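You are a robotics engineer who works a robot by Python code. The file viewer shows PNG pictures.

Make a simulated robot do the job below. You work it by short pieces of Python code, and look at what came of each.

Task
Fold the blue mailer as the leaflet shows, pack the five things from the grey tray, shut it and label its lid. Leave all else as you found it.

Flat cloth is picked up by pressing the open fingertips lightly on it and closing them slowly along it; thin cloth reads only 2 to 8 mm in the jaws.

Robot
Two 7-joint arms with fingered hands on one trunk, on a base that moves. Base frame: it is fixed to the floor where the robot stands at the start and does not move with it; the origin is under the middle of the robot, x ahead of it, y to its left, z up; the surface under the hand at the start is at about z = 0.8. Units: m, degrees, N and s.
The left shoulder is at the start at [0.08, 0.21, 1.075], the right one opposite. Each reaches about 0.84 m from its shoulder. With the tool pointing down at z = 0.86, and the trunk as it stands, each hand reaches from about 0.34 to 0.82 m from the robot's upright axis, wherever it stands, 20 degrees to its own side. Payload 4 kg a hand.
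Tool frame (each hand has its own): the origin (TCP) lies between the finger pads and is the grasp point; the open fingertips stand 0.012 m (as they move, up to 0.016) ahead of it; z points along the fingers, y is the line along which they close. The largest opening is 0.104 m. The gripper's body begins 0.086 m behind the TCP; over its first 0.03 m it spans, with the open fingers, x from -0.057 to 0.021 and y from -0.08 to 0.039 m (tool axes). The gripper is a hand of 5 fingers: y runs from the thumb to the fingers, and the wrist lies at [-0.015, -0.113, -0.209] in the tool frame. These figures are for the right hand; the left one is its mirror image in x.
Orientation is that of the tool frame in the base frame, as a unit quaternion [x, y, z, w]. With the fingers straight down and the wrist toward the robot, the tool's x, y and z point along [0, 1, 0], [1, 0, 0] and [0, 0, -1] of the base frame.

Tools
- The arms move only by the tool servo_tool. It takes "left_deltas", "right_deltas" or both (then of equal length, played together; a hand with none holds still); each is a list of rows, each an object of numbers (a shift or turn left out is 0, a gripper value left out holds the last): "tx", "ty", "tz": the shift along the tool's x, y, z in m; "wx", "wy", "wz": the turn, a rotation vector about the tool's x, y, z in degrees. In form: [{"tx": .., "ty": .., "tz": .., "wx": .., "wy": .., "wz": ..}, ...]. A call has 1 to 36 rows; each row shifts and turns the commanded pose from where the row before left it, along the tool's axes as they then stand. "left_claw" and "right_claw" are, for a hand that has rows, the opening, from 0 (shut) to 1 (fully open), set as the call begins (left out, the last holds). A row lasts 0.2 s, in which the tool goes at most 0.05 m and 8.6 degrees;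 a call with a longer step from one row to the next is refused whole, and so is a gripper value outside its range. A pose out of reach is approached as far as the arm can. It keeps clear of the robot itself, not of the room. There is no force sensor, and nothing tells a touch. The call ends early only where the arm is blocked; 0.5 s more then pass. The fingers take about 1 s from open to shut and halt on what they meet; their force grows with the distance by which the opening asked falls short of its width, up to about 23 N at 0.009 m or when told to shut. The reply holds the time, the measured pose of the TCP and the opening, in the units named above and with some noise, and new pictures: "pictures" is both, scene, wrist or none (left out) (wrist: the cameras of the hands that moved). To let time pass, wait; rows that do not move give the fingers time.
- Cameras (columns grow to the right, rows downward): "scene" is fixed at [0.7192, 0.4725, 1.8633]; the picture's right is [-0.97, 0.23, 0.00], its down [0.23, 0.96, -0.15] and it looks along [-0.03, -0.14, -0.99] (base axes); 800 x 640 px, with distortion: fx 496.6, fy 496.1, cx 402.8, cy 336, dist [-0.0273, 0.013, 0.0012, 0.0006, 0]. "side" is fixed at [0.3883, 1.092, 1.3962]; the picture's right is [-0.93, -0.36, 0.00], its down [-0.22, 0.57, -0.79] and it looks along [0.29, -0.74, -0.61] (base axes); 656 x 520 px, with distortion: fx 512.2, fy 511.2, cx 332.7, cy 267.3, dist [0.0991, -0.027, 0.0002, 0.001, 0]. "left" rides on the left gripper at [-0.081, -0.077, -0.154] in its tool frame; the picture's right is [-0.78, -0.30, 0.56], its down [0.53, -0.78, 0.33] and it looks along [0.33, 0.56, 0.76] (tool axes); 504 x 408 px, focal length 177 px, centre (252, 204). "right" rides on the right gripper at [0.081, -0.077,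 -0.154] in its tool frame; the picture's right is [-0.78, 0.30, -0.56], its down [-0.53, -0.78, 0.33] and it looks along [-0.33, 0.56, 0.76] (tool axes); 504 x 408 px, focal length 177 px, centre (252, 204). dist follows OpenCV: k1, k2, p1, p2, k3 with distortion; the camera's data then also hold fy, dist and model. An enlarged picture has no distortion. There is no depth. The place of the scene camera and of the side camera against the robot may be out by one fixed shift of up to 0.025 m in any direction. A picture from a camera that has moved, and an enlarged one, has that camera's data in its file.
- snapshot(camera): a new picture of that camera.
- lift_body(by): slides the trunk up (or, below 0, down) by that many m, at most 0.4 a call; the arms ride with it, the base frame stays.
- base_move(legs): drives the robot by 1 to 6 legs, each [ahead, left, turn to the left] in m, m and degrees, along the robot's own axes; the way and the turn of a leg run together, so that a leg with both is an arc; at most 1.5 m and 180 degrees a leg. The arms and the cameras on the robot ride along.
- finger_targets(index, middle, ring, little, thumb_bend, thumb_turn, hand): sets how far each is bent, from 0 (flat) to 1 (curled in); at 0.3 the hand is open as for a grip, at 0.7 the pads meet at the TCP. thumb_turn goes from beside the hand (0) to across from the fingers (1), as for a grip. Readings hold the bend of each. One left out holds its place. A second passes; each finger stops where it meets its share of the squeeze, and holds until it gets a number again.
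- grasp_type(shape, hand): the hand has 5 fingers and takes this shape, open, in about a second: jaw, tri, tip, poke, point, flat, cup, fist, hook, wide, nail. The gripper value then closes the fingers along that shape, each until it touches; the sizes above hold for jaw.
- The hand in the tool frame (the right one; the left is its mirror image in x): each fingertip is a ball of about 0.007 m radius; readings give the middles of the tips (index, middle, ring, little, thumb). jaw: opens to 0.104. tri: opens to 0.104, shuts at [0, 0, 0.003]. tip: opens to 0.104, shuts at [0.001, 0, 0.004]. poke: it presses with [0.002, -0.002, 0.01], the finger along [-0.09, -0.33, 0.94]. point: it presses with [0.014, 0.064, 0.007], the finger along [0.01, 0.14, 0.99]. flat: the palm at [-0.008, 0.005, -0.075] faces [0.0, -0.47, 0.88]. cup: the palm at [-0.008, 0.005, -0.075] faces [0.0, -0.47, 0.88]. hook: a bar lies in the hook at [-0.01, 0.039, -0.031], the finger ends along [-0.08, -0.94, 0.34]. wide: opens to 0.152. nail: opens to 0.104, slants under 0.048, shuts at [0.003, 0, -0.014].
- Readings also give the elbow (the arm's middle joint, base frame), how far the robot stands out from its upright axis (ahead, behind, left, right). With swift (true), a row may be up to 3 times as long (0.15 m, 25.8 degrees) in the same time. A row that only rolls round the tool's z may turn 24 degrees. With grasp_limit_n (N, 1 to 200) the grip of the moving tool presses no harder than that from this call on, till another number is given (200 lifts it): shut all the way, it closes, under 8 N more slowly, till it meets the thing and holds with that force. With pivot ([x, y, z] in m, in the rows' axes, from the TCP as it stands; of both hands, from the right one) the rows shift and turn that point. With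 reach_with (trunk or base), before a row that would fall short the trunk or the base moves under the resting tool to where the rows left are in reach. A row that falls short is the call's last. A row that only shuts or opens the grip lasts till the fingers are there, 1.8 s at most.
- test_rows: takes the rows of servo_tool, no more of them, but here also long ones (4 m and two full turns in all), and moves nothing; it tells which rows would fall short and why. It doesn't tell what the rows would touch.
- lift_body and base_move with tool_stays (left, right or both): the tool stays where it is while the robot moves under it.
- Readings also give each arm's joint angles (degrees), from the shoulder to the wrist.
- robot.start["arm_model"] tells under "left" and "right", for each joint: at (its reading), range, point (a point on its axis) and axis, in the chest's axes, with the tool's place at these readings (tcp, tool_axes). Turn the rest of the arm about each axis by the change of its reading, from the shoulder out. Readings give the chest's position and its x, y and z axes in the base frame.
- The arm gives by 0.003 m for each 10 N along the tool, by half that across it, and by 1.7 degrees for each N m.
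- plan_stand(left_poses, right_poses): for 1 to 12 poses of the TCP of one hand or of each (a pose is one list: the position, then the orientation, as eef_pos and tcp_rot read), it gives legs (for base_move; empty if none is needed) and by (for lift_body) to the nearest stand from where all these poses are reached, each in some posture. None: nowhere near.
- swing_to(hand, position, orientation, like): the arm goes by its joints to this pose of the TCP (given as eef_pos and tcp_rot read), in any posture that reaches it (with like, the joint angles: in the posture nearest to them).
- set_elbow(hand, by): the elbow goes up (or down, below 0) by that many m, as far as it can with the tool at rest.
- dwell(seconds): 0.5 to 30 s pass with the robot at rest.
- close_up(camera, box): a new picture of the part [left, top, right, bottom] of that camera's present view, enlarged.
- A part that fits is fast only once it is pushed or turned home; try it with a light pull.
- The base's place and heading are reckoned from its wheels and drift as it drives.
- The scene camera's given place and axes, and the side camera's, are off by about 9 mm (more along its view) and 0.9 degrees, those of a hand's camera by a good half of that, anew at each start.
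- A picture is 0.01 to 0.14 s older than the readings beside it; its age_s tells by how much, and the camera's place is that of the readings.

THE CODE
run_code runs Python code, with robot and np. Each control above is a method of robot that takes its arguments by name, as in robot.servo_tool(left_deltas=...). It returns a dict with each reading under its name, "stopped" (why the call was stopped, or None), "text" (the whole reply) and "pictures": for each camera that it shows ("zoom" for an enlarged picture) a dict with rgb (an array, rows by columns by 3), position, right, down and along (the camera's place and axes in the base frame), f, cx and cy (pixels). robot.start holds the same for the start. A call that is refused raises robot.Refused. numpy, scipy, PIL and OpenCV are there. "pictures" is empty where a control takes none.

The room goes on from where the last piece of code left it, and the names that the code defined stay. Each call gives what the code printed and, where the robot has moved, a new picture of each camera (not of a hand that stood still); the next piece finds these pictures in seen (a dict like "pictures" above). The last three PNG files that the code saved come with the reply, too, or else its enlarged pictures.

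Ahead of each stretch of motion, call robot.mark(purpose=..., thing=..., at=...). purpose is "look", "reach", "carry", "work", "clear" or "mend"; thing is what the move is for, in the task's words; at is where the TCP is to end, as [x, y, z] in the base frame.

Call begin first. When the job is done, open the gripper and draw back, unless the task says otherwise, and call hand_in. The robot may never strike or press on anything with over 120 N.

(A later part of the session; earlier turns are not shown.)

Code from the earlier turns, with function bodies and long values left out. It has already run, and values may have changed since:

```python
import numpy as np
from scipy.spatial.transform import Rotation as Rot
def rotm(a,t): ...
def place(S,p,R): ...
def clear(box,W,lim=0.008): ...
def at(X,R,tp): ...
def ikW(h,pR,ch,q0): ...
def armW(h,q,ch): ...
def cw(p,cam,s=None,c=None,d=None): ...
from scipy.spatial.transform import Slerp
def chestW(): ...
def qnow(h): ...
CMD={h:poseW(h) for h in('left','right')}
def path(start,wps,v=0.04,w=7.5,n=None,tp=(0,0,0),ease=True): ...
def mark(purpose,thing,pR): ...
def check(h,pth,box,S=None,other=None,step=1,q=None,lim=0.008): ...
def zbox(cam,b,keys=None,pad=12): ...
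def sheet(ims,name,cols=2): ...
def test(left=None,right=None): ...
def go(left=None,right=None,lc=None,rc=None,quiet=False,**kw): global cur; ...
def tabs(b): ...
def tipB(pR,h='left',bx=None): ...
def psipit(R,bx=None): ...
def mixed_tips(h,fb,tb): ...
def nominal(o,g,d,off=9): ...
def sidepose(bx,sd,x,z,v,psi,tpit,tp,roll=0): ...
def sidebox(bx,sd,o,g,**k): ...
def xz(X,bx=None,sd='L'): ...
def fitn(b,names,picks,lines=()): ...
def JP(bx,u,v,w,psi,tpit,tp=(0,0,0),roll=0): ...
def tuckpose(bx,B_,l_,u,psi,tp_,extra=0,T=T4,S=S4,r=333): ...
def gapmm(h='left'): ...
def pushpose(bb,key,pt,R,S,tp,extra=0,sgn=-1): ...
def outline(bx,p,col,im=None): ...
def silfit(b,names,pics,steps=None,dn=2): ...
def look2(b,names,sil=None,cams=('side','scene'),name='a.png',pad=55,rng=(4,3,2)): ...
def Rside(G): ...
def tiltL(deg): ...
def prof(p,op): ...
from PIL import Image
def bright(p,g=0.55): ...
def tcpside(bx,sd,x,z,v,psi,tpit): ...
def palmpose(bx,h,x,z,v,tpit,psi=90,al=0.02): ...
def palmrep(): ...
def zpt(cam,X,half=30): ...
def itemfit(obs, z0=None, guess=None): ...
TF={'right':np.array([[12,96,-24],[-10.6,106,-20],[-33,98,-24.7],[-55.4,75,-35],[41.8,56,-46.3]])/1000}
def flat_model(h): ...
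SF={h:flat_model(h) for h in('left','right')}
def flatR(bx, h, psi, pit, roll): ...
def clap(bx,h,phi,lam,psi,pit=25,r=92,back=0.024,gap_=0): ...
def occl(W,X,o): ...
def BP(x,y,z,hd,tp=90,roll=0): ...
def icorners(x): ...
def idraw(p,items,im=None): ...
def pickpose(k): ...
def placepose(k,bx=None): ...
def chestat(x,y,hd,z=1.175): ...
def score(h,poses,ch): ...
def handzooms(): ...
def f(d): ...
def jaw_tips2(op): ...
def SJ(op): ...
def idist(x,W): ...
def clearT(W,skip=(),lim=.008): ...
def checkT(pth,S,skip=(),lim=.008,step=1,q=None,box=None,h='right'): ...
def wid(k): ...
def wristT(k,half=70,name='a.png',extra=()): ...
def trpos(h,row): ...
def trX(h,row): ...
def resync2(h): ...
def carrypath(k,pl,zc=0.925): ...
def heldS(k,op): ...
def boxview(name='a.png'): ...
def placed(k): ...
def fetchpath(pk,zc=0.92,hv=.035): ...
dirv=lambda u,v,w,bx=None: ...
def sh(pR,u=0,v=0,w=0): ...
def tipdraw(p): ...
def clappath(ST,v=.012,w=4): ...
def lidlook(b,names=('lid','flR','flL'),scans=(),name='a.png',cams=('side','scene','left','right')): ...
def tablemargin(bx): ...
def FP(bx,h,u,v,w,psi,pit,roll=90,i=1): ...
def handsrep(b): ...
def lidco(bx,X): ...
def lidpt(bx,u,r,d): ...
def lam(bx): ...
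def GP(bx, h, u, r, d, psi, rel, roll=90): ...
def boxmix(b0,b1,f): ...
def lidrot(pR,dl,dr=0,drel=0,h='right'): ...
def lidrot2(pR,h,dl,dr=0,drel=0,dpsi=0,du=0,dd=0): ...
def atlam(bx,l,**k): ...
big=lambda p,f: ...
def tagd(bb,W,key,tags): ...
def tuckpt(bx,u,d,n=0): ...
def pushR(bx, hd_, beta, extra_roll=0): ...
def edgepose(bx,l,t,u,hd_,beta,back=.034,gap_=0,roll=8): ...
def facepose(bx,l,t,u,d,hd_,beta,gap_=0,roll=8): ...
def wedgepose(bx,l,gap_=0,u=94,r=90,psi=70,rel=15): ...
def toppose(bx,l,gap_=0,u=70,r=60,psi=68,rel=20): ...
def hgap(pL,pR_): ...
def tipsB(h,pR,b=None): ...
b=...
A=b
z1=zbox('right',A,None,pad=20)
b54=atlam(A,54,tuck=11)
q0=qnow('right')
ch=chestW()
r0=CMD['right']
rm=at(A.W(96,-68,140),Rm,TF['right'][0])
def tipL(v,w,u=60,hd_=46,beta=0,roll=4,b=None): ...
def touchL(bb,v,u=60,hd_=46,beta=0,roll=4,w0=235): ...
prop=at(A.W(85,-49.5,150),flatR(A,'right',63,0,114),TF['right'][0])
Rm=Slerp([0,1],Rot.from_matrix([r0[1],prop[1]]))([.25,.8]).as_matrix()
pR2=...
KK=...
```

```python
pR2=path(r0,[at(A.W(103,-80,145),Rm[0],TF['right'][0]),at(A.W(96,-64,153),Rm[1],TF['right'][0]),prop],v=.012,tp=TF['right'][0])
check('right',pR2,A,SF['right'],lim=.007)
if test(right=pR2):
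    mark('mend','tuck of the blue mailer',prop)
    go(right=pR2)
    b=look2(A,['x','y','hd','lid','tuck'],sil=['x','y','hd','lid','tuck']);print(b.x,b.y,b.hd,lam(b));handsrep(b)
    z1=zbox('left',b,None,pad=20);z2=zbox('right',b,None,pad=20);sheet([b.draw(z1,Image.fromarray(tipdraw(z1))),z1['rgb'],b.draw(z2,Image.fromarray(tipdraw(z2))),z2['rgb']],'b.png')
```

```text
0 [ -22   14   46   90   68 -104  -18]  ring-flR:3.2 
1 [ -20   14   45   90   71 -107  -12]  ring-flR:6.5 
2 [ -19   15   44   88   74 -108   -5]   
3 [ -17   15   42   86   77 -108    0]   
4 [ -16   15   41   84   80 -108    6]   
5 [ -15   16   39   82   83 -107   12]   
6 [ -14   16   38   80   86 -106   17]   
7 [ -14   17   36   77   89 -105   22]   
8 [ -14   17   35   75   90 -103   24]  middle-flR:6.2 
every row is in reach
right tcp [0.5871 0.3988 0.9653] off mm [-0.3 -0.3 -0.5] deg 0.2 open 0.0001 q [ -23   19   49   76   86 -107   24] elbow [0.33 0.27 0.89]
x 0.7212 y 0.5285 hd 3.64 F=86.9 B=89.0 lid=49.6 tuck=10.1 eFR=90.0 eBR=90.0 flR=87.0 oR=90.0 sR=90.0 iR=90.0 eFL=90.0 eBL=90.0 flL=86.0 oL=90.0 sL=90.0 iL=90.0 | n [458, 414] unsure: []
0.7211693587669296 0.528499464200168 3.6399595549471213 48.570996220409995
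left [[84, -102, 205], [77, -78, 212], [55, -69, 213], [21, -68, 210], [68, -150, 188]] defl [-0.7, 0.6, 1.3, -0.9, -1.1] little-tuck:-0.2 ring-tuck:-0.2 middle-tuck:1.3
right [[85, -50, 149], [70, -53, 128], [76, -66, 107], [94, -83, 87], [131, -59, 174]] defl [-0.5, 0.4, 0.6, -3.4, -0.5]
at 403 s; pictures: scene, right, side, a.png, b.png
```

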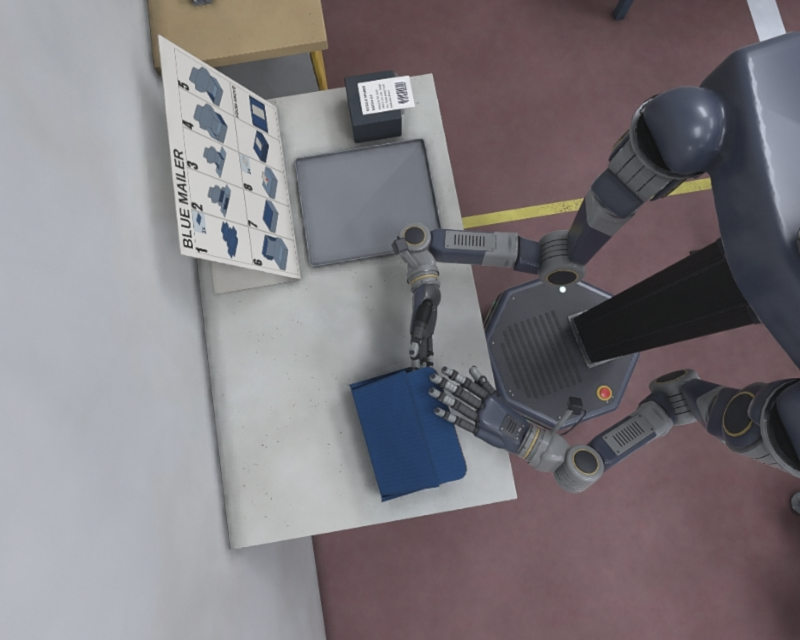

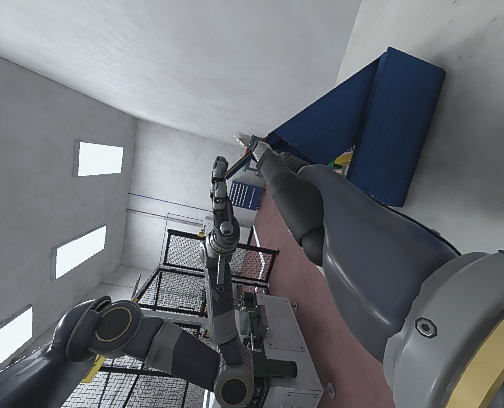

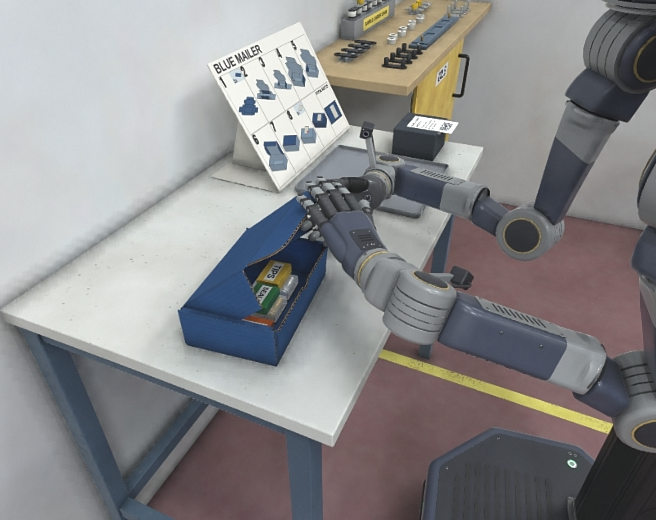

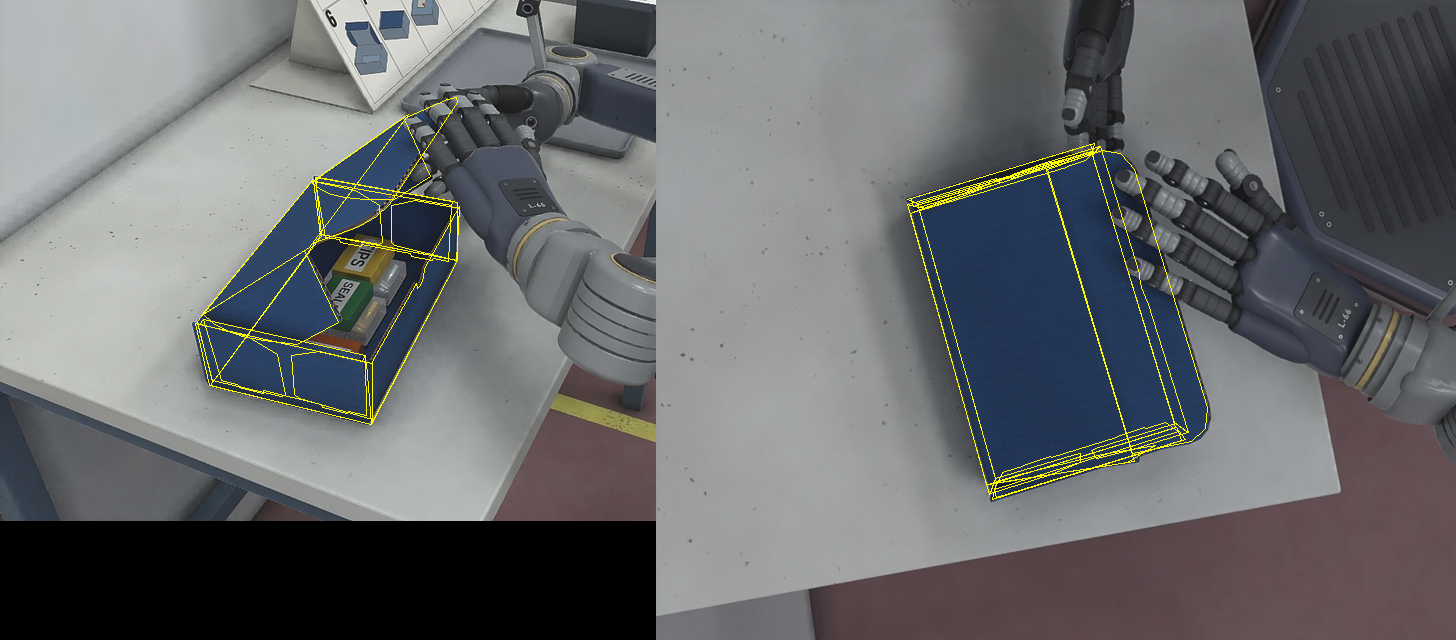

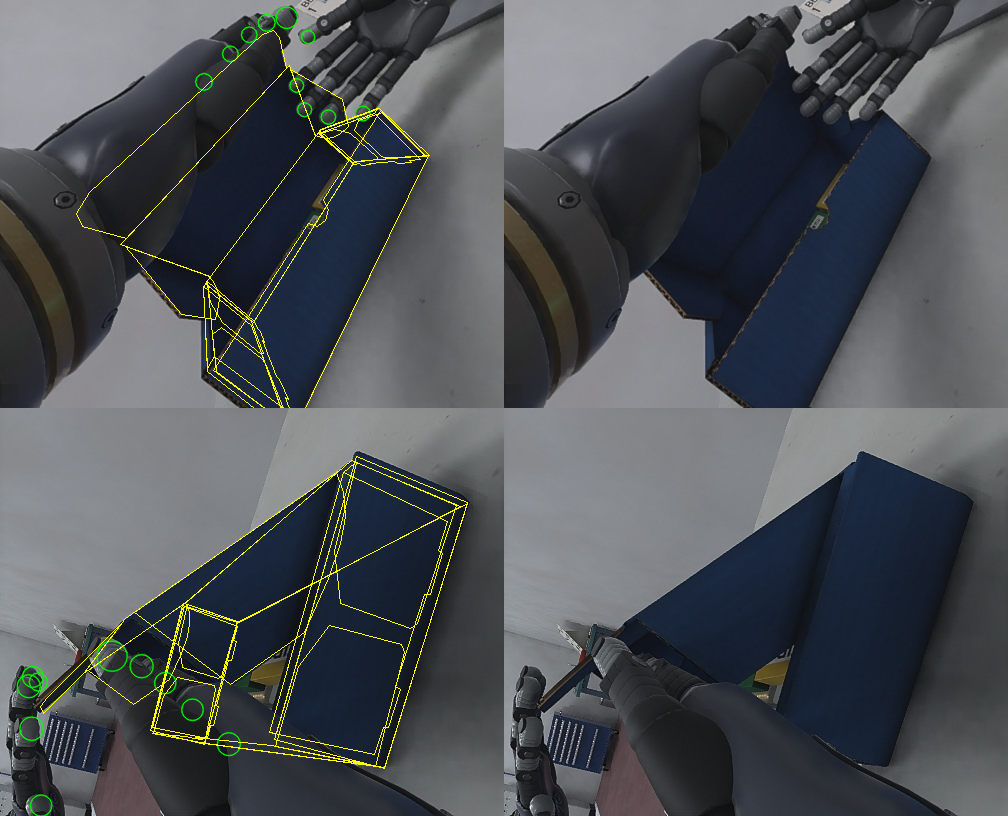

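```python
A=b
KK=[]
for l,t,v,be in [(54,11,-77,5),(55,22,-83,1),(56,36,-87,0),(55,52,-90,0),(54,66,-88,2),(54,78,-84,4)]:
    bb=atlam(A,l,tuck=t);p=touchL(bb,v,u=60,beta=be,hd_=44,roll=-1);KK.append((p,bb))
    print(l,t,tipsB('left',p),clear(bb,place(SF['left'],*p),.006),'hgap',hgap(p,prop))
pl=path(CMD['left'],[p for p,b in KK[:4]],v=.008,tp=TF['left'][2]);print(len(pl))
if test(left=pl):
    mark('work','tuck of the blue mailer',KK[3][0])
    go(left=pl)
    b=look2(atlam(A,56,tuck=40),['x','y','hd','lid','tuck'],sil=['x','y','hd','lid','tuck']);print(b.x,b.y,b.hd,lam(b));handsrep(b)
    z1=zbox('left',b,None,pad=20);z2=zbox('right',b,None,pad=20);sheet([b.draw(z1,Image.fromarray(tipdraw(z1))),z1['rgb'],b.draw(z2,Image.fromarray(tipdraw(z2))),z2['rgb']],'b.png')
```

```text
54 11 [[91, -109, 187], [83, -86, 190], [60, -77, 192], [26, -79, 190], [81, -162, 183]] middle-tuck:0.0 ring-tuck:1.0 little-tuck:3.4 itip-tuck:5.2 hgap 40
55 22 [[91, -115, 174], [83, -92, 176], [60, -83, 177], [26, -85, 176], [81, -169, 173]] middle-tuck:-0.0 little-tuck:1.0 ring-tuck:2.2 hgap 35
56 36 [[91, -119, 160], [83, -96, 161], [60, -87, 162], [26, -90, 161], [81, -173, 160]] little-tuck:0.0 middle-tuck:0.7 ring-tuck:1.2 hgap 32
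55 52 [[91, -122, 148], [83, -99, 150], [60, -90, 151], [26, -93, 149], [81, -176, 149]] little-tuck:0.0 ring-tuck:0.5 middle-tuck:2.4 hgap 31
54 66 [[91, -120, 137], [83, -97, 140], [60, -88, 141], [26, -90, 139], [81, -174, 136]] little-tuck:0.0 ring-tuck:0.0 middle-tuck:3.5 hgap 25
54 78 [[91, -116, 126], [83, -93, 129], [60, -84, 131], [26, -86, 129], [81, -170, 123]] ring-tuck:0.0 little-tuck:0.5 middle-tuck:4.9 hgap 19
10
every row is in reach
left tcp [0.5565 0.4871 0.8838] off mm [-1.  -0.1  1.6] deg 0.6 open 0.0 q [ 49 -17 -47 123  39 -68 -55] elbow [0.16 0.56 0.89]
x 0.7224 y 0.5292 hd 4.45 F=86.9 B=89.0 lid=59.8 tuck=29.3 eFR=90.0 eBR=90.0 flR=87.0 oR=90.0 sR=90.0 iR=90.0 eFL=90.0 eBL=90.0 flL=86.0 oL=90.0 sL=90.0 iL=90.0 | n [416, 456] unsure: []
0.72242712853465 0.5292093100401761 4.454135803402 58.76948822886732
left [[90, -126, 151], [81, -102, 156], [59, -94, 155], [25, -96, 154], [78, -178, 152]] defl [-0.7, -3.5, -2.4, -2.1, -1.1] little-tuck:-6.5 middle-tuck:-5.8 ring-tuck:-4.8
right [[84, -56, 142], [69, -57, 126], [75, -70, 105], [94, -88, 85], [130, -63, 173]] defl [-0.8, 0.4, 0.6, -3.4, -0.5] itip-tuck:-7.4 index-tuck:-6.4 itip-lid:-1.3 index-lid:0.1
at 406 s; pictures: scene, right, left, side, a.png, b.png
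```

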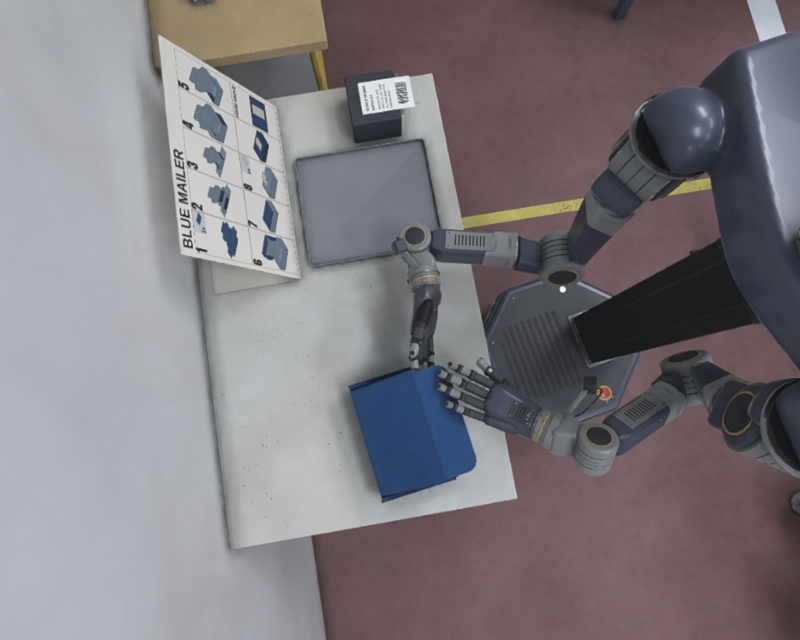

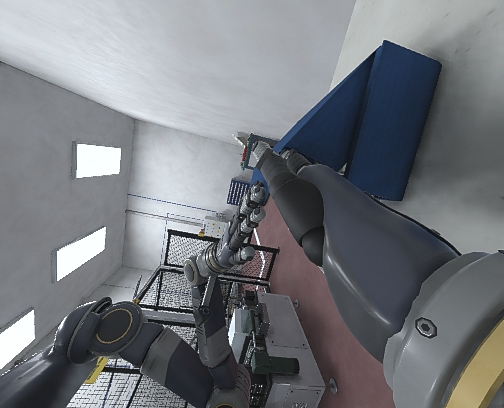

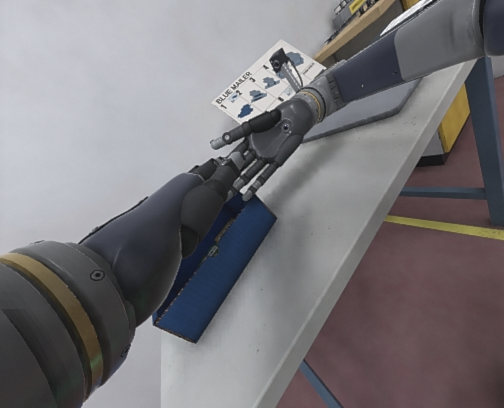

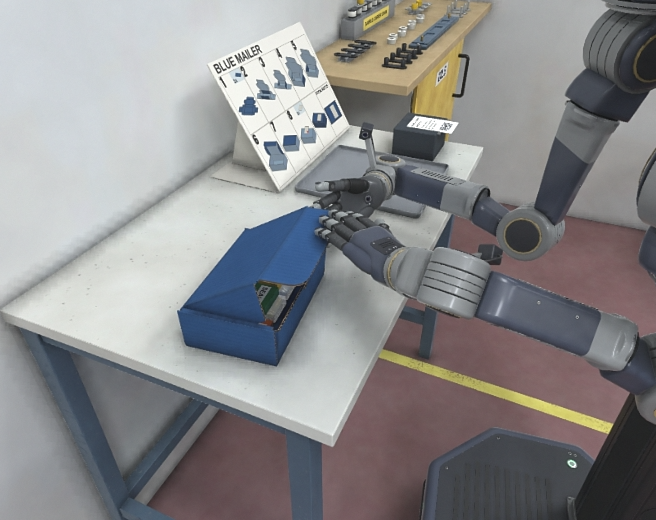

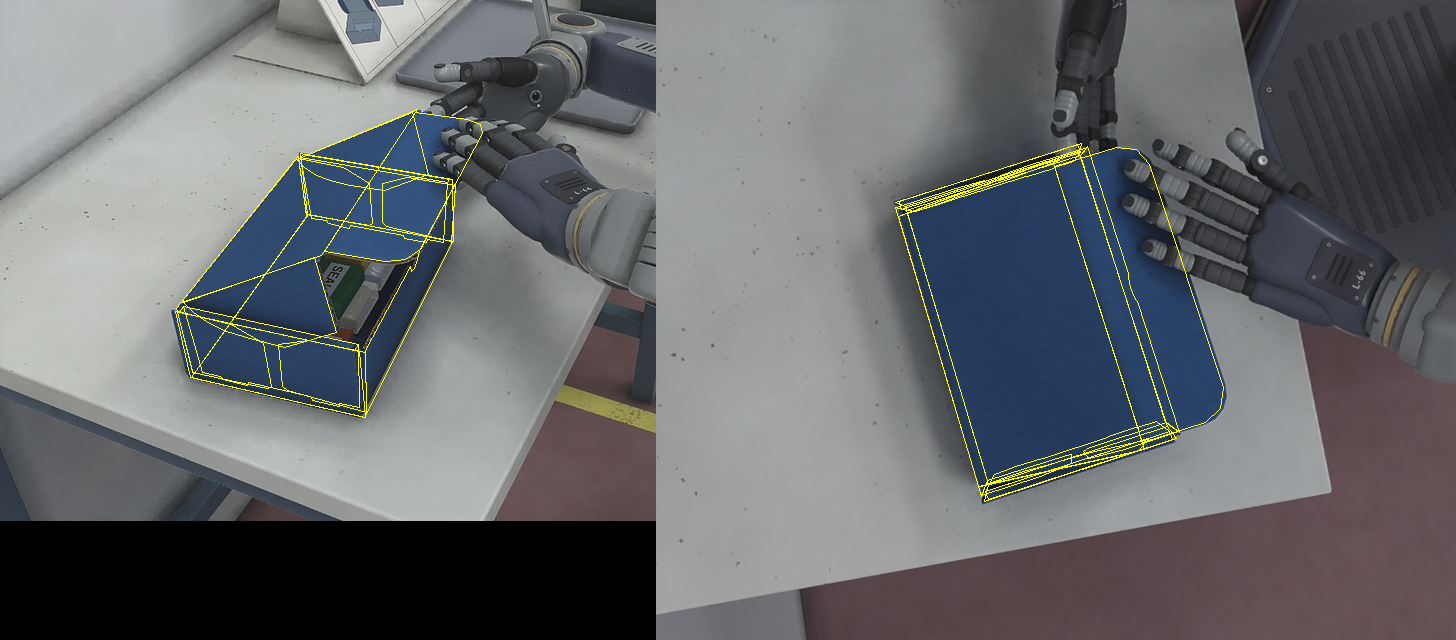

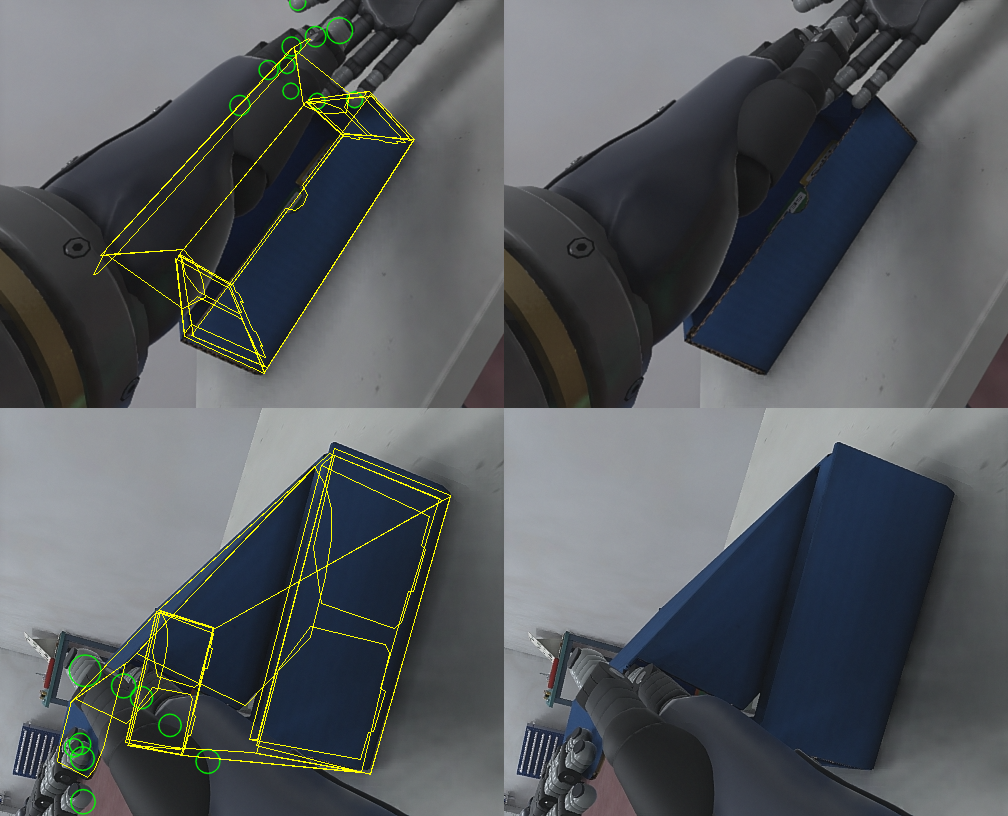

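```python
A=b
def faceL(l,t,d,u=60,hd_=44,beta=0,roll=-1,lag=0,bx=None):
    bb=atlam(bx or A,l,tuck=t);R=pushR(bb,hd_,beta,roll);n=bb.frames()['tuck'][0][:,2]
    p,R=at(tuckpt(bb,u,d,-30),R,TF['left'][2])
    for _ in range(16): p=p+n*bb.dist(place(SF['left'],p,R))['tuck'].min()*.9
    return (p+n*lag/1000,R),bb
prop2=sh(prop,w=4)
print(tipsB('left',CMD['left']))
KK=[faceL(57,48,48,lag=5,beta=1),faceL(56,62,50,lag=5,beta=2),faceL(55,76,51,lag=5,beta=4)]
for p,bb in KK: print(tipsB('left',p),'edge',np.round(A.B(tuckpt(bb,0,65)))[1:],'hgap',hgap(p,prop2),'R:',clear(bb,place(SF['right'],*prop2),.005))
pl=path(CMD['left'],[p for p,b in KK],v=.007,tp=TF['left'][2]);print(len(pl))
pr=path(CMD['right'],[prop2],v=.002)
if test(left=pl,right=pr):
    mark('work','tuck of the blue mailer',KK[-1][0])
    go(left=pl,right=pr)
    b=look2(atlam(A,56,tuck=72),['x','y','hd','lid','tuck'],sil=['x','y','hd','lid','tuck']);print(b.x,b.y,b.hd,lam(b));handsrep(b)
    z1=zbox('left',b,None,pad=20);z2=zbox('right',b,None,pad=20);sheet([b.draw(z1,Image.fromarray(tipdraw(z1))),z1['rgb'],b.draw(z2,Image.fromarray(tipdraw(z2))),z2['rgb']],'b.png')
```

```text
[[90, -125, 148], [82, -101, 150], [59, -92, 151], [26, -94, 149], [79, -178, 149]]
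[[91, -125, 140], [83, -102, 142], [60, -93, 143], [26, -95, 142], [81, -179, 140]] edge [-108.  135.] hgap 27 R: index-tuck:-6.9 itip-tuck:-6.9 itip-lid:0.2 index-lid:0.6
[[91, -122, 130], [83, -99, 132], [60, -90, 133], [26, -92, 132], [81, -176, 128]] edge [-101.  123.] hgap 20 R: index-tuck:-6.2 itip-tuck:-6.2 itip-lid:0.7 index-lid:1.9 middle-tuck:3.2
[[91, -115, 120], [83, -92, 124], [60, -83, 125], [26, -86, 124], [81, -169, 117]] edge [-92. 113.] hgap 10 R: index-tuck:-4.6 itip-tuck:-4.6 middle-tuck:-2.4 itip-lid:1.9 index-lid:3.6 ring-tuck:3.8
6
every row is in reach
left tcp [0.5712 0.4877 0.8566] off mm [0.4 1.2 5.3] deg 1.3 open 0.0 q [ 47 -21 -43 117  44 -60 -68] elbow [0.14 0.55 0.9 ]
right tcp [0.5859 0.3992 0.9664] off mm [-1.5  0.1 -3.4] deg 1.8 open 0.0 q [ -23   19   49   77   86 -107   26] elbow [0.33 0.27 0.88]
x 0.7229 y 0.5289 hd 4.45 F=86.9 B=89.0 lid=57.0 tuck=65.7 eFR=90.0 eBR=90.0 flR=87.0 oR=90.0 sR=90.0 iR=90.0 eFL=90.0 eBL=90.0 flL=86.0 oL=90.0 sL=90.0 iL=90.0 | n [425, 451] unsure: []
0.7229350385483454 0.5288759693466523 4.448650794466319 55.95273181902809
left [[89, -117, 128], [80, -95, 128], [59, -85, 133], [25, -88, 128], [78, -169, 124]] defl [-0.7, 2.1, -1.2, 1.8, -1.1] little-tuck:-6.0 ring-tuck:-5.7 middle-tuck:-2.2
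right [[86, -51, 145], [69, -58, 126], [75, -71, 106], [94, -89, 86], [130, -64, 173]] defl [-5.2, 0.4, 0.6, -3.4, -0.5] index-tuck:-8.0 itip-tuck:-8.0 itip-lid:4.3 middle-tuck:5.0
at 408 s; pictures: scene, right, left, side, a.png, b.png
```

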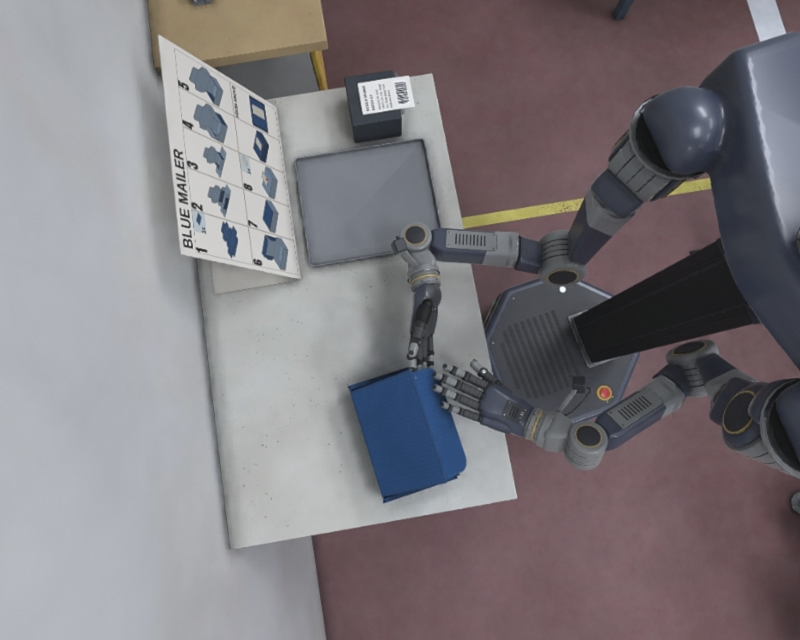

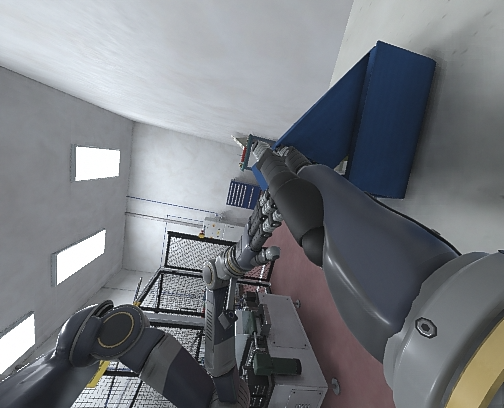

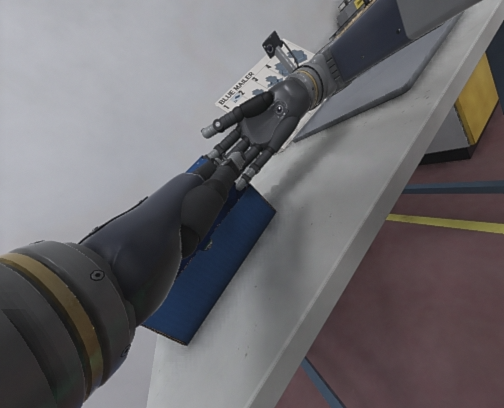

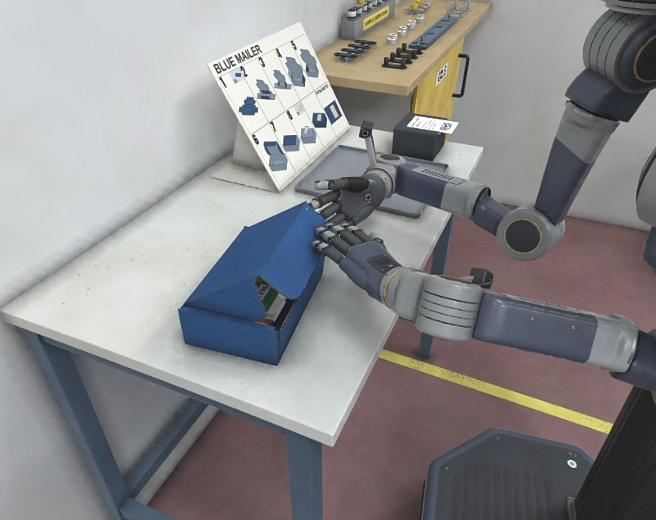

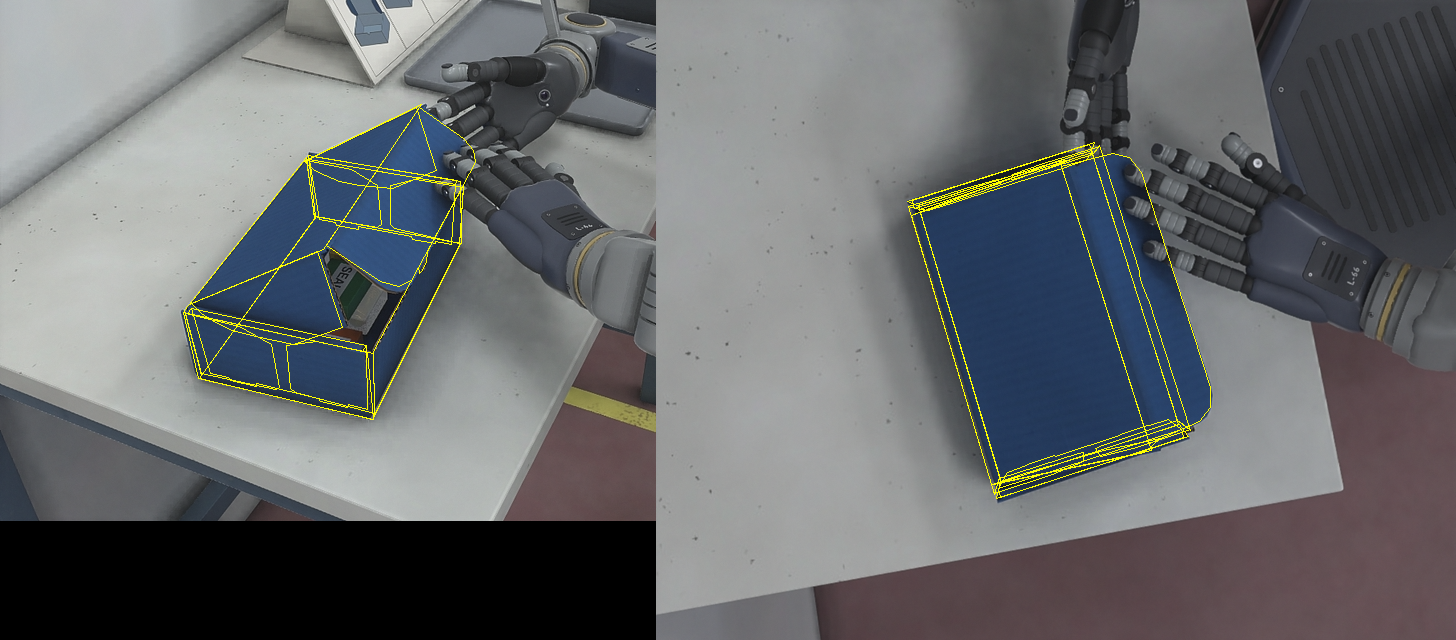

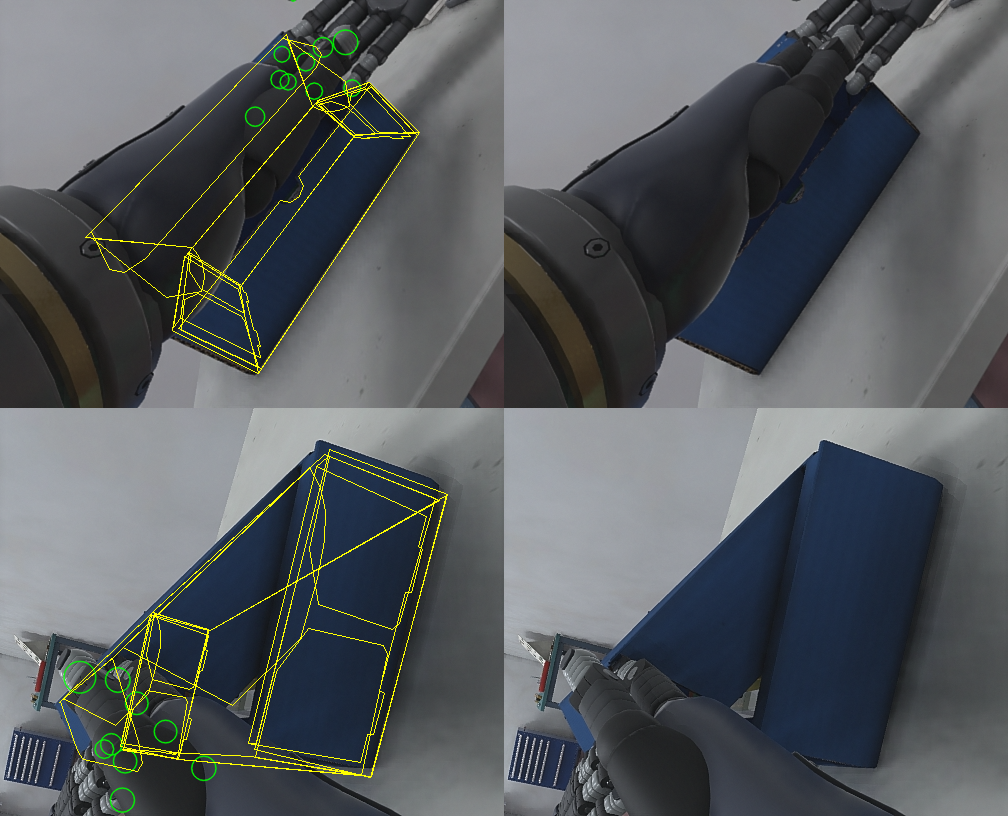

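```python
A=b
def topR(l,u,r,psi,pit,roll,lag=0,bx=None,t=None):
    bb=atlam(bx or A,l,tuck=t if t is not None else min(103,170-l));n=bb.frames()['lid'][0][:,2]
    p,R=at(lidpt(bb,u,r,-30),flatR(bb,'right',psi,pit,roll),TF['right'][1])
    for _ in range(16):
        W=place(SF['right'],p,R);p=p+n*bb.dist(W)['lid'].min()*.9
    return (p+n*lag/1000,R),bb
q0=qnow('right');ch=chestW();Lent=faceL(60,103,45)[0]
for l in (57,72,91):
  print('lam',l)
  for psi in (45,60,72):
    for pit in (10,25):
      for dr in (0,15):
        roll=90-l+dr
        p,bb=topR(l,70,75,psi,pit,roll)
        q=q0
        for pp in path(CMD['right'],[p]): q,e=ikW('right',pp,ch,q)
        W=np.vstack([place(SF['right'],*p),armW('right',q,ch)])
        print(psi,pit,roll,np.round(np.degrees(q)).astype(int),'IK!' if e>.001 else '',clear(bb,W,.008),'|',hgap(Lent,p),clearT(W,(),.01))
```

```text
lam 57
45 10 33 [ -9  20  14  95  47 -83 -18]  ring-lid:0.0 ring-flR:1.2 thumb-lid:3.4 thumb-tuck:4.3 index-lid:6.0 middle-lid:6.7 itip-lid:7.0 | 51 
45 10 48 [-11  21  20  92  52 -86  -9]  ring-lid:0.0 ring-flR:1.4 little-flR:4.6 little-lid:7.2 | 68 
45 25 33 [ -1  30  -1  95  39 -96  -3]  ring-lid:-0.0 middle-lid:3.6 ring-flR:3.9 itip-lid:6.6 | 61 
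45 25 48 [ -4  30   6  92  44 -97   8]  ring-lid:0.0 ring-flR:4.0 | 77 
60 10 33 [  4  30   5  80  57 -94 -31]  thumb-lid:0.0 ring-lid:0.3 thumb-tuck:1.2 itip-lid:2.2 ring-flR:2.4 middle-lid:2.8 index-lid:5.4 | 53 
60 10 48 [  2  32  10  76  60 -98 -20]  ring-lid:-0.0 ring-flR:2.2 little-flR:5.1 little-lid:6.9 | 72 
60 25 33 [  10   38  -11   81   52 -100  -16]  ring-lid:0.0 middle-lid:0.4 itip-lid:2.3 ring-flR:5.2 | 61 
60 25 48 [   6   39   -3   78   54 -103   -5]  ring-lid:0.0 ring-flR:5.1 middle-lid:6.1 | 73 
72 10 33 [ 11  39  -5  65  64 -99 -41]  itip-lid:-0.0 thumb-lid:0.1 ring-lid:0.2 middle-lid:0.7 thumb-tuck:2.4 thumb-flR:2.8 ring-flR:4.1 | 57 
72 10 48 [   9   42    0   59   66 -104  -30]  ring-lid:0.0 little-flR:3.1 ring-flR:4.0 little-lid:4.6 middle-lid:6.3 | 71 
72 25 33 [  14   47  -18   67   60 -103  -27]  middle-lid:0.0 itip-lid:1.4 ring-lid:1.8 | 61 
72 25 48 [  11   48  -11   63   62 -107  -16]  ring-lid:-0.0 middle-lid:3.8 ring-flR:6.4 | 70 
lam 72
45 10 18 [ -8  14  10  99  42 -77 -30]  ring-lid:-0.0 middle-lid:2.2 itip-lid:2.6 ring-flR:3.2 thumb-lid:5.2 thumb-tuck:6.0 index-lid:6.9 | 15 
45 10 33 [-10  16  16  96  48 -82 -20]  ring-lid:0.0 ring-flR:3.3 middle-lid:7.9 | 34 
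45 25 18 [  1  25  -6  98  33 -93 -14]  middle-lid:0.0 ring-lid:0.3 itip-lid:3.0 ring-flR:5.9 | 25 
45 25 33 [ -3  26   1  96  38 -95  -4]  ring-lid:-0.0 middle-lid:5.3 ring-flR:5.6 | 43 
60 10 18 [  5  24   1  85  53 -89 -44]  ring-lid:-0.0 itip-lid:0.4 middle-lid:0.5 thumb-lid:3.2 ring-flR:4.2 thumb-tuck:4.4 index-lid:5.7 | 18 
60 10 33 [  3  27   6  81  56 -94 -33]  ring-lid:-0.0 ring-flR:4.2 middle-lid:6.2 little-flR:7.9 | 36 
60 25 18 [ 13  34 -16  86  47 -96 -28]  middle-lid:0.0 ring-lid:2.1 itip-lid:2.4 | 29 
60 25 33 [   9   35   -9   83   50 -100  -17]  ring-lid:-0.0 middle-lid:3.5 ring-flR:6.4 | 46 
72 10 18 [ 13  34  -8  71  61 -94 -53]  itip-lid:-0.0 middle-lid:0.1 ring-lid:0.8 thumb-lid:3.8 thumb-tuck:6.0 thumb-flR:6.1 index-lid:6.2 | 26 
72 10 33 [ 11  37  -4  66  63 -99 -42]  ring-lid:0.0 little-flR:4.4 middle-lid:5.1 ring-flR:5.4 little-lid:5.7 | 42 
72 25 18 [ 17  43 -23  74  57 -98 -39]  middle-lid:0.0 itip-lid:2.3 ring-lid:3.3 | 34 
72 25 33 [  14   44  -17   69   59 -103  -28]  ring-lid:-0.0 middle-lid:2.2 ring-flR:7.8 | 47 
lam 91
45 10 -1 [ -6   8   4 101  35 -67 -44]  middle-lid:0.0 itip-lid:0.7 ring-lid:2.2 little-sR:7.4 ring-sR:7.5 little-oR:7.6 ring-flR:7.8 | -4 
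45 10 14 [ -9  11  10  99  41 -73 -35]  ring-lid:0.0 little-oR:2.4 little-sR:3.2 middle-lid:3.5 ring-sR:5.1 ring-flR:5.6 ring-iR:5.8 | -12 
45 25 -1 [  5  21 -15 101  25 -85 -28]  middle-lid:0.0 itip-lid:3.5 ring-lid:4.5 | -11 
45 25 14 [  1  21  -6  99  31 -89 -19]  ring-lid:0.0 middle-lid:0.8 ring-flR:6.5 little-sR:6.9 little-oR:7.0 | -2 
60 10 -1 [  7  19  -3  89  48 -79 -61]  middle-lid:0.0 itip-lid:0.8 ring-lid:2.1 little-sR:5.1 little-oR:5.9 ring-sR:7.8 | 4 
60 10 14 [  5  21   1  86  52 -85 -50]  little-oR:-0.3 ring-lid:0.0 little-sR:0.2 middle-lid:3.6 little-iR:5.4 ring-sR:5.5 ring-flR:6.2 | -2 
60 25 -1 [ 15  29 -21  91  40 -89 -44]  middle-lid:0.0 itip-lid:3.5 ring-lid:4.4 | -4 
60 25 14 [ 12  30 -15  87  44 -94 -34]  ring-lid:-0.0 middle-lid:0.9 little-sR:4.9 little-oR:5.4 | 3 
72 10 -1 [ 14  28 -10  76  57 -86 -71]  middle-lid:0.0 itip-lid:0.8 ring-lid:2.1 little-sR:3.6 little-oR:5.1 little-iR:6.2 thumb-sR:6.3 | 17 
72 10 14 [ 12  31  -7  72  59 -92 -59]  little-sR:-3.7 little-oR:-2.6 ring-lid:-0.0 little-iR:0.8 little-eBR:3.2 middle-lid:3.7 little-flR:5.3 | 12 
72 25 -1 [ 19  37 -26  80  51 -91 -55]  middle-lid:0.0 itip-lid:3.5 ring-lid:4.3 | 10 
72 25 14 [ 17  39 -21  75  53 -96 -45]  ring-lid:0.0 middle-lid:1.0 little-sR:2.9 little-oR:4.2 little-iR:6.1 | 12
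at 408 s; pictures: none, as the robot has not moved
```

```python
def drv(l,lag=0,u=72,r=78,bx=None): return topR(l,u,r,60,20,90-l+7,lag,bx)
d0,bb=drv(57,-3);r0=CMD['right']
sl=Slerp([0,1],Rot.from_matrix([r0[1],d0[1]]))
mt=lambda u,v,w,s: at(A.W(u,v,w),sl(s).as_matrix(),TF['right'][1])
print(tipsB('right',r0),tipsB('right',d0))
wps=[sh(r0,u=9,v=1,w=-6),sh(r0,u=48,v=-2,w=-5),mt(128,-35,136,.3),mt(118,5,146,.7),mt(90,18,140,.97),d0]
pR3=path(r0,wps,v=[.008,.016,.025,.025,.02,.012],tp=TF['right'][1])
for p in pR3: print(tipsB('right',p),hgap(CMD['left'],p))
check('right',pR3,A,SF['right'],lim=.007);checkT(pR3,SF['right'],lim=.02,step=3);test(right=pR3)
```

```text
[[84, -53, 154], [71, -55, 133], [75, -67, 112], [93, -88, 92], [131, -63, 181]] [[68, 1, 145], [72, 19, 128], [92, 28, 118], [126, 27, 112], [88, -36, 179]]
[[87, -52, 151], [73, -55, 130], [78, -67, 109], [95, -88, 90], [133, -62, 178]] 13
[[94, -52, 148], [81, -54, 127], [85, -66, 106], [102, -87, 86], [141, -62, 175]] 17
[[111, -53, 148], [98, -55, 127], [102, -68, 106], [119, -89, 87], [157, -63, 175]] 22
[[129, -55, 149], [115, -57, 128], [119, -69, 107], [137, -90, 87], [175, -65, 176]] 33
[[134, -55, 150], [121, -56, 129], [127, -67, 108], [145, -87, 88], [179, -66, 179]] 39
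[[135, -50, 154], [125, -50, 131], [132, -58, 110], [152, -76, 90], [178, -63, 185]] 47
[[136, -43, 158], [127, -40, 134], [136, -47, 113], [159, -62, 93], [176, -58, 191]] 56
[[135, -36, 161], [128, -31, 137], [139, -36, 116], [163, -49, 97], [173, -54, 196]] 63
[[132, -28, 164], [127, -21, 140], [140, -24, 120], [166, -35, 101], [167, -48, 200]] 72
[[128, -19, 166], [125, -10, 143], [139, -11, 124], [167, -20, 107], [160, -42, 204]] 80
[[123, -12, 168], [121, -1, 145], [137, 1, 127], [167, -6, 112], [153, -37, 205]] 86
[[116, -7, 167], [117, 6, 146], [134, 10, 130], [165, 5, 116], [144, -36, 205]] 88
[[106, -3, 165], [108, 12, 145], [127, 17, 130], [159, 14, 119], [131, -35, 202]] 87
[[94, 0, 160], [97, 17, 142], [116, 24, 130], [149, 22, 121], [116, -35, 196]] 83
[[82, 0, 155], [86, 18, 138], [107, 26, 128], [140, 25, 121], [103, -36, 190]] 75
[[72, 1, 149], [77, 19, 132], [97, 27, 122], [130, 27, 115], [93, -36, 183]] 67
[[68, 1, 145], [72, 19, 128], [92, 28, 118], [126, 27, 112], [88, -36, 179]] 62
0 [ -21   19   46   76   86 -107   24]  itip-tuck:-7.8 index-tuck:-5.6 itip-lid:0.5 index-lid:2.5 middle-tuck:4.2 index-flR:6.7 itip-flR:6.7 
1 [ -19   19   44   75   87 -107   23]  itip-tuck:-7.4 itip-lid:1.3 index-tuck:2.0 index-lid:4.7 middle-flR:5.3 itip-flR:5.4 index-flR:6.1 
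2 [ -14   19   42   74   87 -110   24]  itip-tuck:3.7 itip-lid:4.0 middle-flR:4.2 itip-flR:6.9 
3 [ -10   19   40   73   88 -112   24]   
4 [  -6   20   36   73   86 -113   22]   
5 [   1   22   27   73   84 -114   18]   
6 [   6   25   20   73   82 -113   14]   
7 [   9   28   15   72   80 -113   10]   
8 [  12   30   10   72   77 -112    6]   
9 [  14   33    6   72   75 -111    2]   
10 [  16   35    1   73   73 -109   -2]   
11 [  17   37   -4   74   71 -107   -5]   
12 [  18   37   -8   76   68 -104   -8]   
13 [  18   38  -13   78   66 -101  -10]   
14 [ 18  38 -16  80  63 -98 -11]   
15 [ 18  37 -18  80  63 -96 -12]  ring-lid:4.7 
16 [ 19  37 -20  80  63 -95 -12]  ring-lid:1.8 middle-lid:5.5 ring-flR:5.5 
0 [ -21   19   46   76   86 -107   24]  itip-tuck:-7.8 index-tuck:-5.6 itip-lid:0.5 index-lid:2.5 middle-tuck:4.2 index-flR:6.7 itip-flR:6.7 |  other 13
3 [ -10   19   40   73   88 -112   24]  middle-flR:7.0 middle-tuck:13.5 ring-flR:14.5 itip-lid:18.7 itip-flR:19.2 |  
6 [   6   25   20   73   82 -113   14]  middle-flR:12.8 middle-lid:18.4 |  
9 [  14   33    6   72   75 -111    2]  middle-flR:13.7 middle-lid:14.4 |  
12 [  18   37   -8   76   68 -104   -8]  middle-lid:15.4 middle-flR:16.6 ring-flR:18.0 ring-lid:18.4 |  
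15 [ 18  37 -18  80  63 -96 -12]  ring-lid:4.7 ring-flR:7.3 middle-lid:8.6 itip-lid:12.2 index-lid:17.5 middle-flR:17.5 little-flR:17.7 |  
16 [ 19  37 -20  80  63 -95 -12]  ring-lid:1.8 middle-lid:5.5 ring-flR:5.5 itip-lid:8.9 little-flR:12.5 little-lid:13.7 index-lid:14.2 |  
every row is in reach
at 408 s; pictures: scene, side
```

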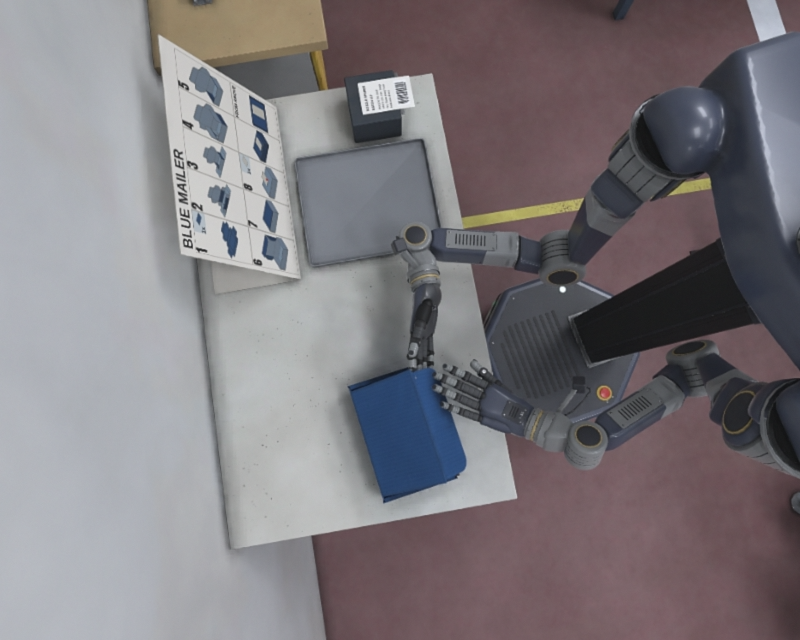

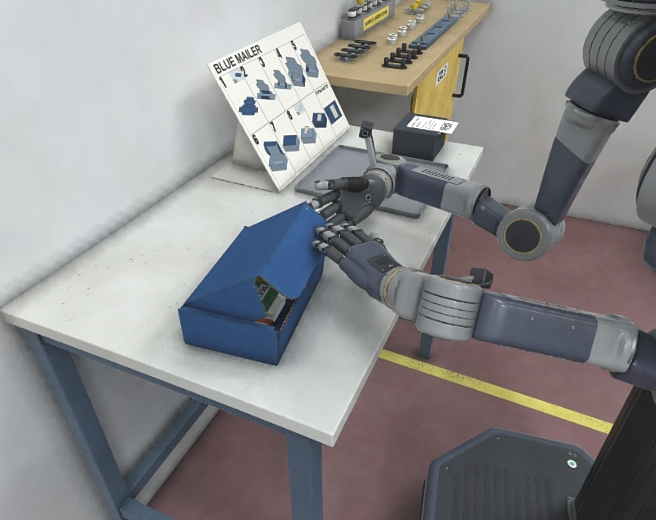

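```python
def drv(l,lag=0,u=64,r=78,bx=None): return topR(l,u,r,58,22,90-l+2,lag,bx)
d0,bb=drv(57,-3)
sl=Slerp([0,1],Rot.from_matrix([r0[1],d0[1]]))
mt=lambda u,v,w,s,yw=0: at(A.W(u,v,w),rotm(np.array([0,0,1.]),np.radians(yw))@sl(s).as_matrix(),TF['right'][1])
wps=[sh(r0,u=9,v=1,w=-6),mt(119,-57,128,0,-3),mt(128,-35,136,.3,-6),mt(118,5,146,.7,-3),mt(88,18,140,.97),d0]
pR3=path(r0,wps,v=[.008,.016,.025,.025,.02,.012],tp=TF['right'][1])
print(tipsB('right',d0),min(hgap(CMD['left'],p) for p in pR3));check('right',pR3,A,SF['right'],lim=.007)
if test(right=pR3):
    mark('reach','lid of the blue mailer',d0)
    go(right=pR3)
    b=look2(atlam(A,58,tuck=68),['x','y','hd','lid','tuck'],sil=['x','y','hd','lid','tuck']);print(b.x,b.y,b.hd,lam(b));handsrep(b)
    z1=zbox('left',b,None,pad=20);z2=zbox('right',b,None,pad=20);sheet([b.draw(z1,Image.fromarray(tipdraw(z1))),z1['rgb'],b.draw(z2,Image.fromarray(tipdraw(z2))),z2['rgb']],'b.png')
```

```text
[[58, -1, 142], [64, 18, 127], [85, 27, 118], [119, 27, 115], [76, -40, 175]] 13
0 [ -21   19   46   76   86 -107   24]  itip-tuck:-7.8 index-tuck:-5.6 itip-lid:0.5 index-lid:2.5 middle-tuck:4.2 index-flR:6.7 itip-flR:6.7 
1 [ -19   19   44   75   87 -107   23]  itip-tuck:-7.4 itip-lid:1.4 index-tuck:2.2 index-lid:4.8 middle-flR:5.3 itip-flR:5.5 index-flR:6.2 
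2 [ -16   18   43   76   88 -108   24]  middle-flR:4.3 itip-tuck:4.6 itip-lid:4.7 
3 [ -12   17   42   76   89 -109   24]   
4 [  -9   17   39   78   87 -110   22]   
5 [  -6   19   35   79   83 -111   19]   
6 [  -2   21   31   80   79 -111   15]   
7 [   1   24   27   80   76 -111   11]   
8 [   4   27   22   80   72 -111    7]   
9 [   6   29   16   79   69 -111    4]   
10 [   9   32   11   79   67 -110    0]   
11 [  10   34    6   80   64 -108   -3]   
12 [  12   35    1   80   62 -107   -7]   
13 [  12   36   -3   81   59 -104  -10]   
14 [  13   37   -8   83   56 -102  -13]   
15 [  13   37  -11   83   56 -100  -13]   
16 [ 13  36 -13  83  55 -97 -12]  ring-lid:4.8 middle-lid:6.9 
17 [ 13  36 -15  84  55 -96 -12]  ring-lid:1.8 middle-lid:3.7 itip-lid:5.5 little-flR:6.8 
every row is in reach
right tcp [0.6593 0.4026 0.9108] off mm [-0.2 -0.3 -1.5] deg 0.4 open 0.0 q [   6   35   -4   84   50 -100  -15] elbow [0.42 0.21 0.92]
x 0.7667 y 0.4832 hd 0.56 F=86.9 B=89.0 lid=24.8 tuck=109.9 eFR=90.0 eBR=90.0 flR=87.0 oR=90.0 sR=90.0 iR=90.0 eFL=90.0 eBL=90.0 flL=86.0 oL=90.0 sL=90.0 iL=90.0 | n [472, 366] unsure: []
0.7666674004715555 0.4831983291514579 0.5608839333813276 23.75080533931998
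left [[52, -154, 120], [42, -131, 123], [19, -125, 123], [-16, -129, 124], [44, -206, 118]] defl [-0.7, 0.3, 1.6, -1.6, -1.1] 
right [[12, -41, 140], [16, -22, 123], [37, -12, 117], [69, -7, 116], [32, -77, 173]] defl [0.1, 1.7, 0.7, -3.6, -0.5] little-flR:-9.4 middle-tuck:-2.3 ring-tuck:0.5 ring-flR:3.7
at 412 s; pictures: scene, right, left, side, a.png, b.png
```

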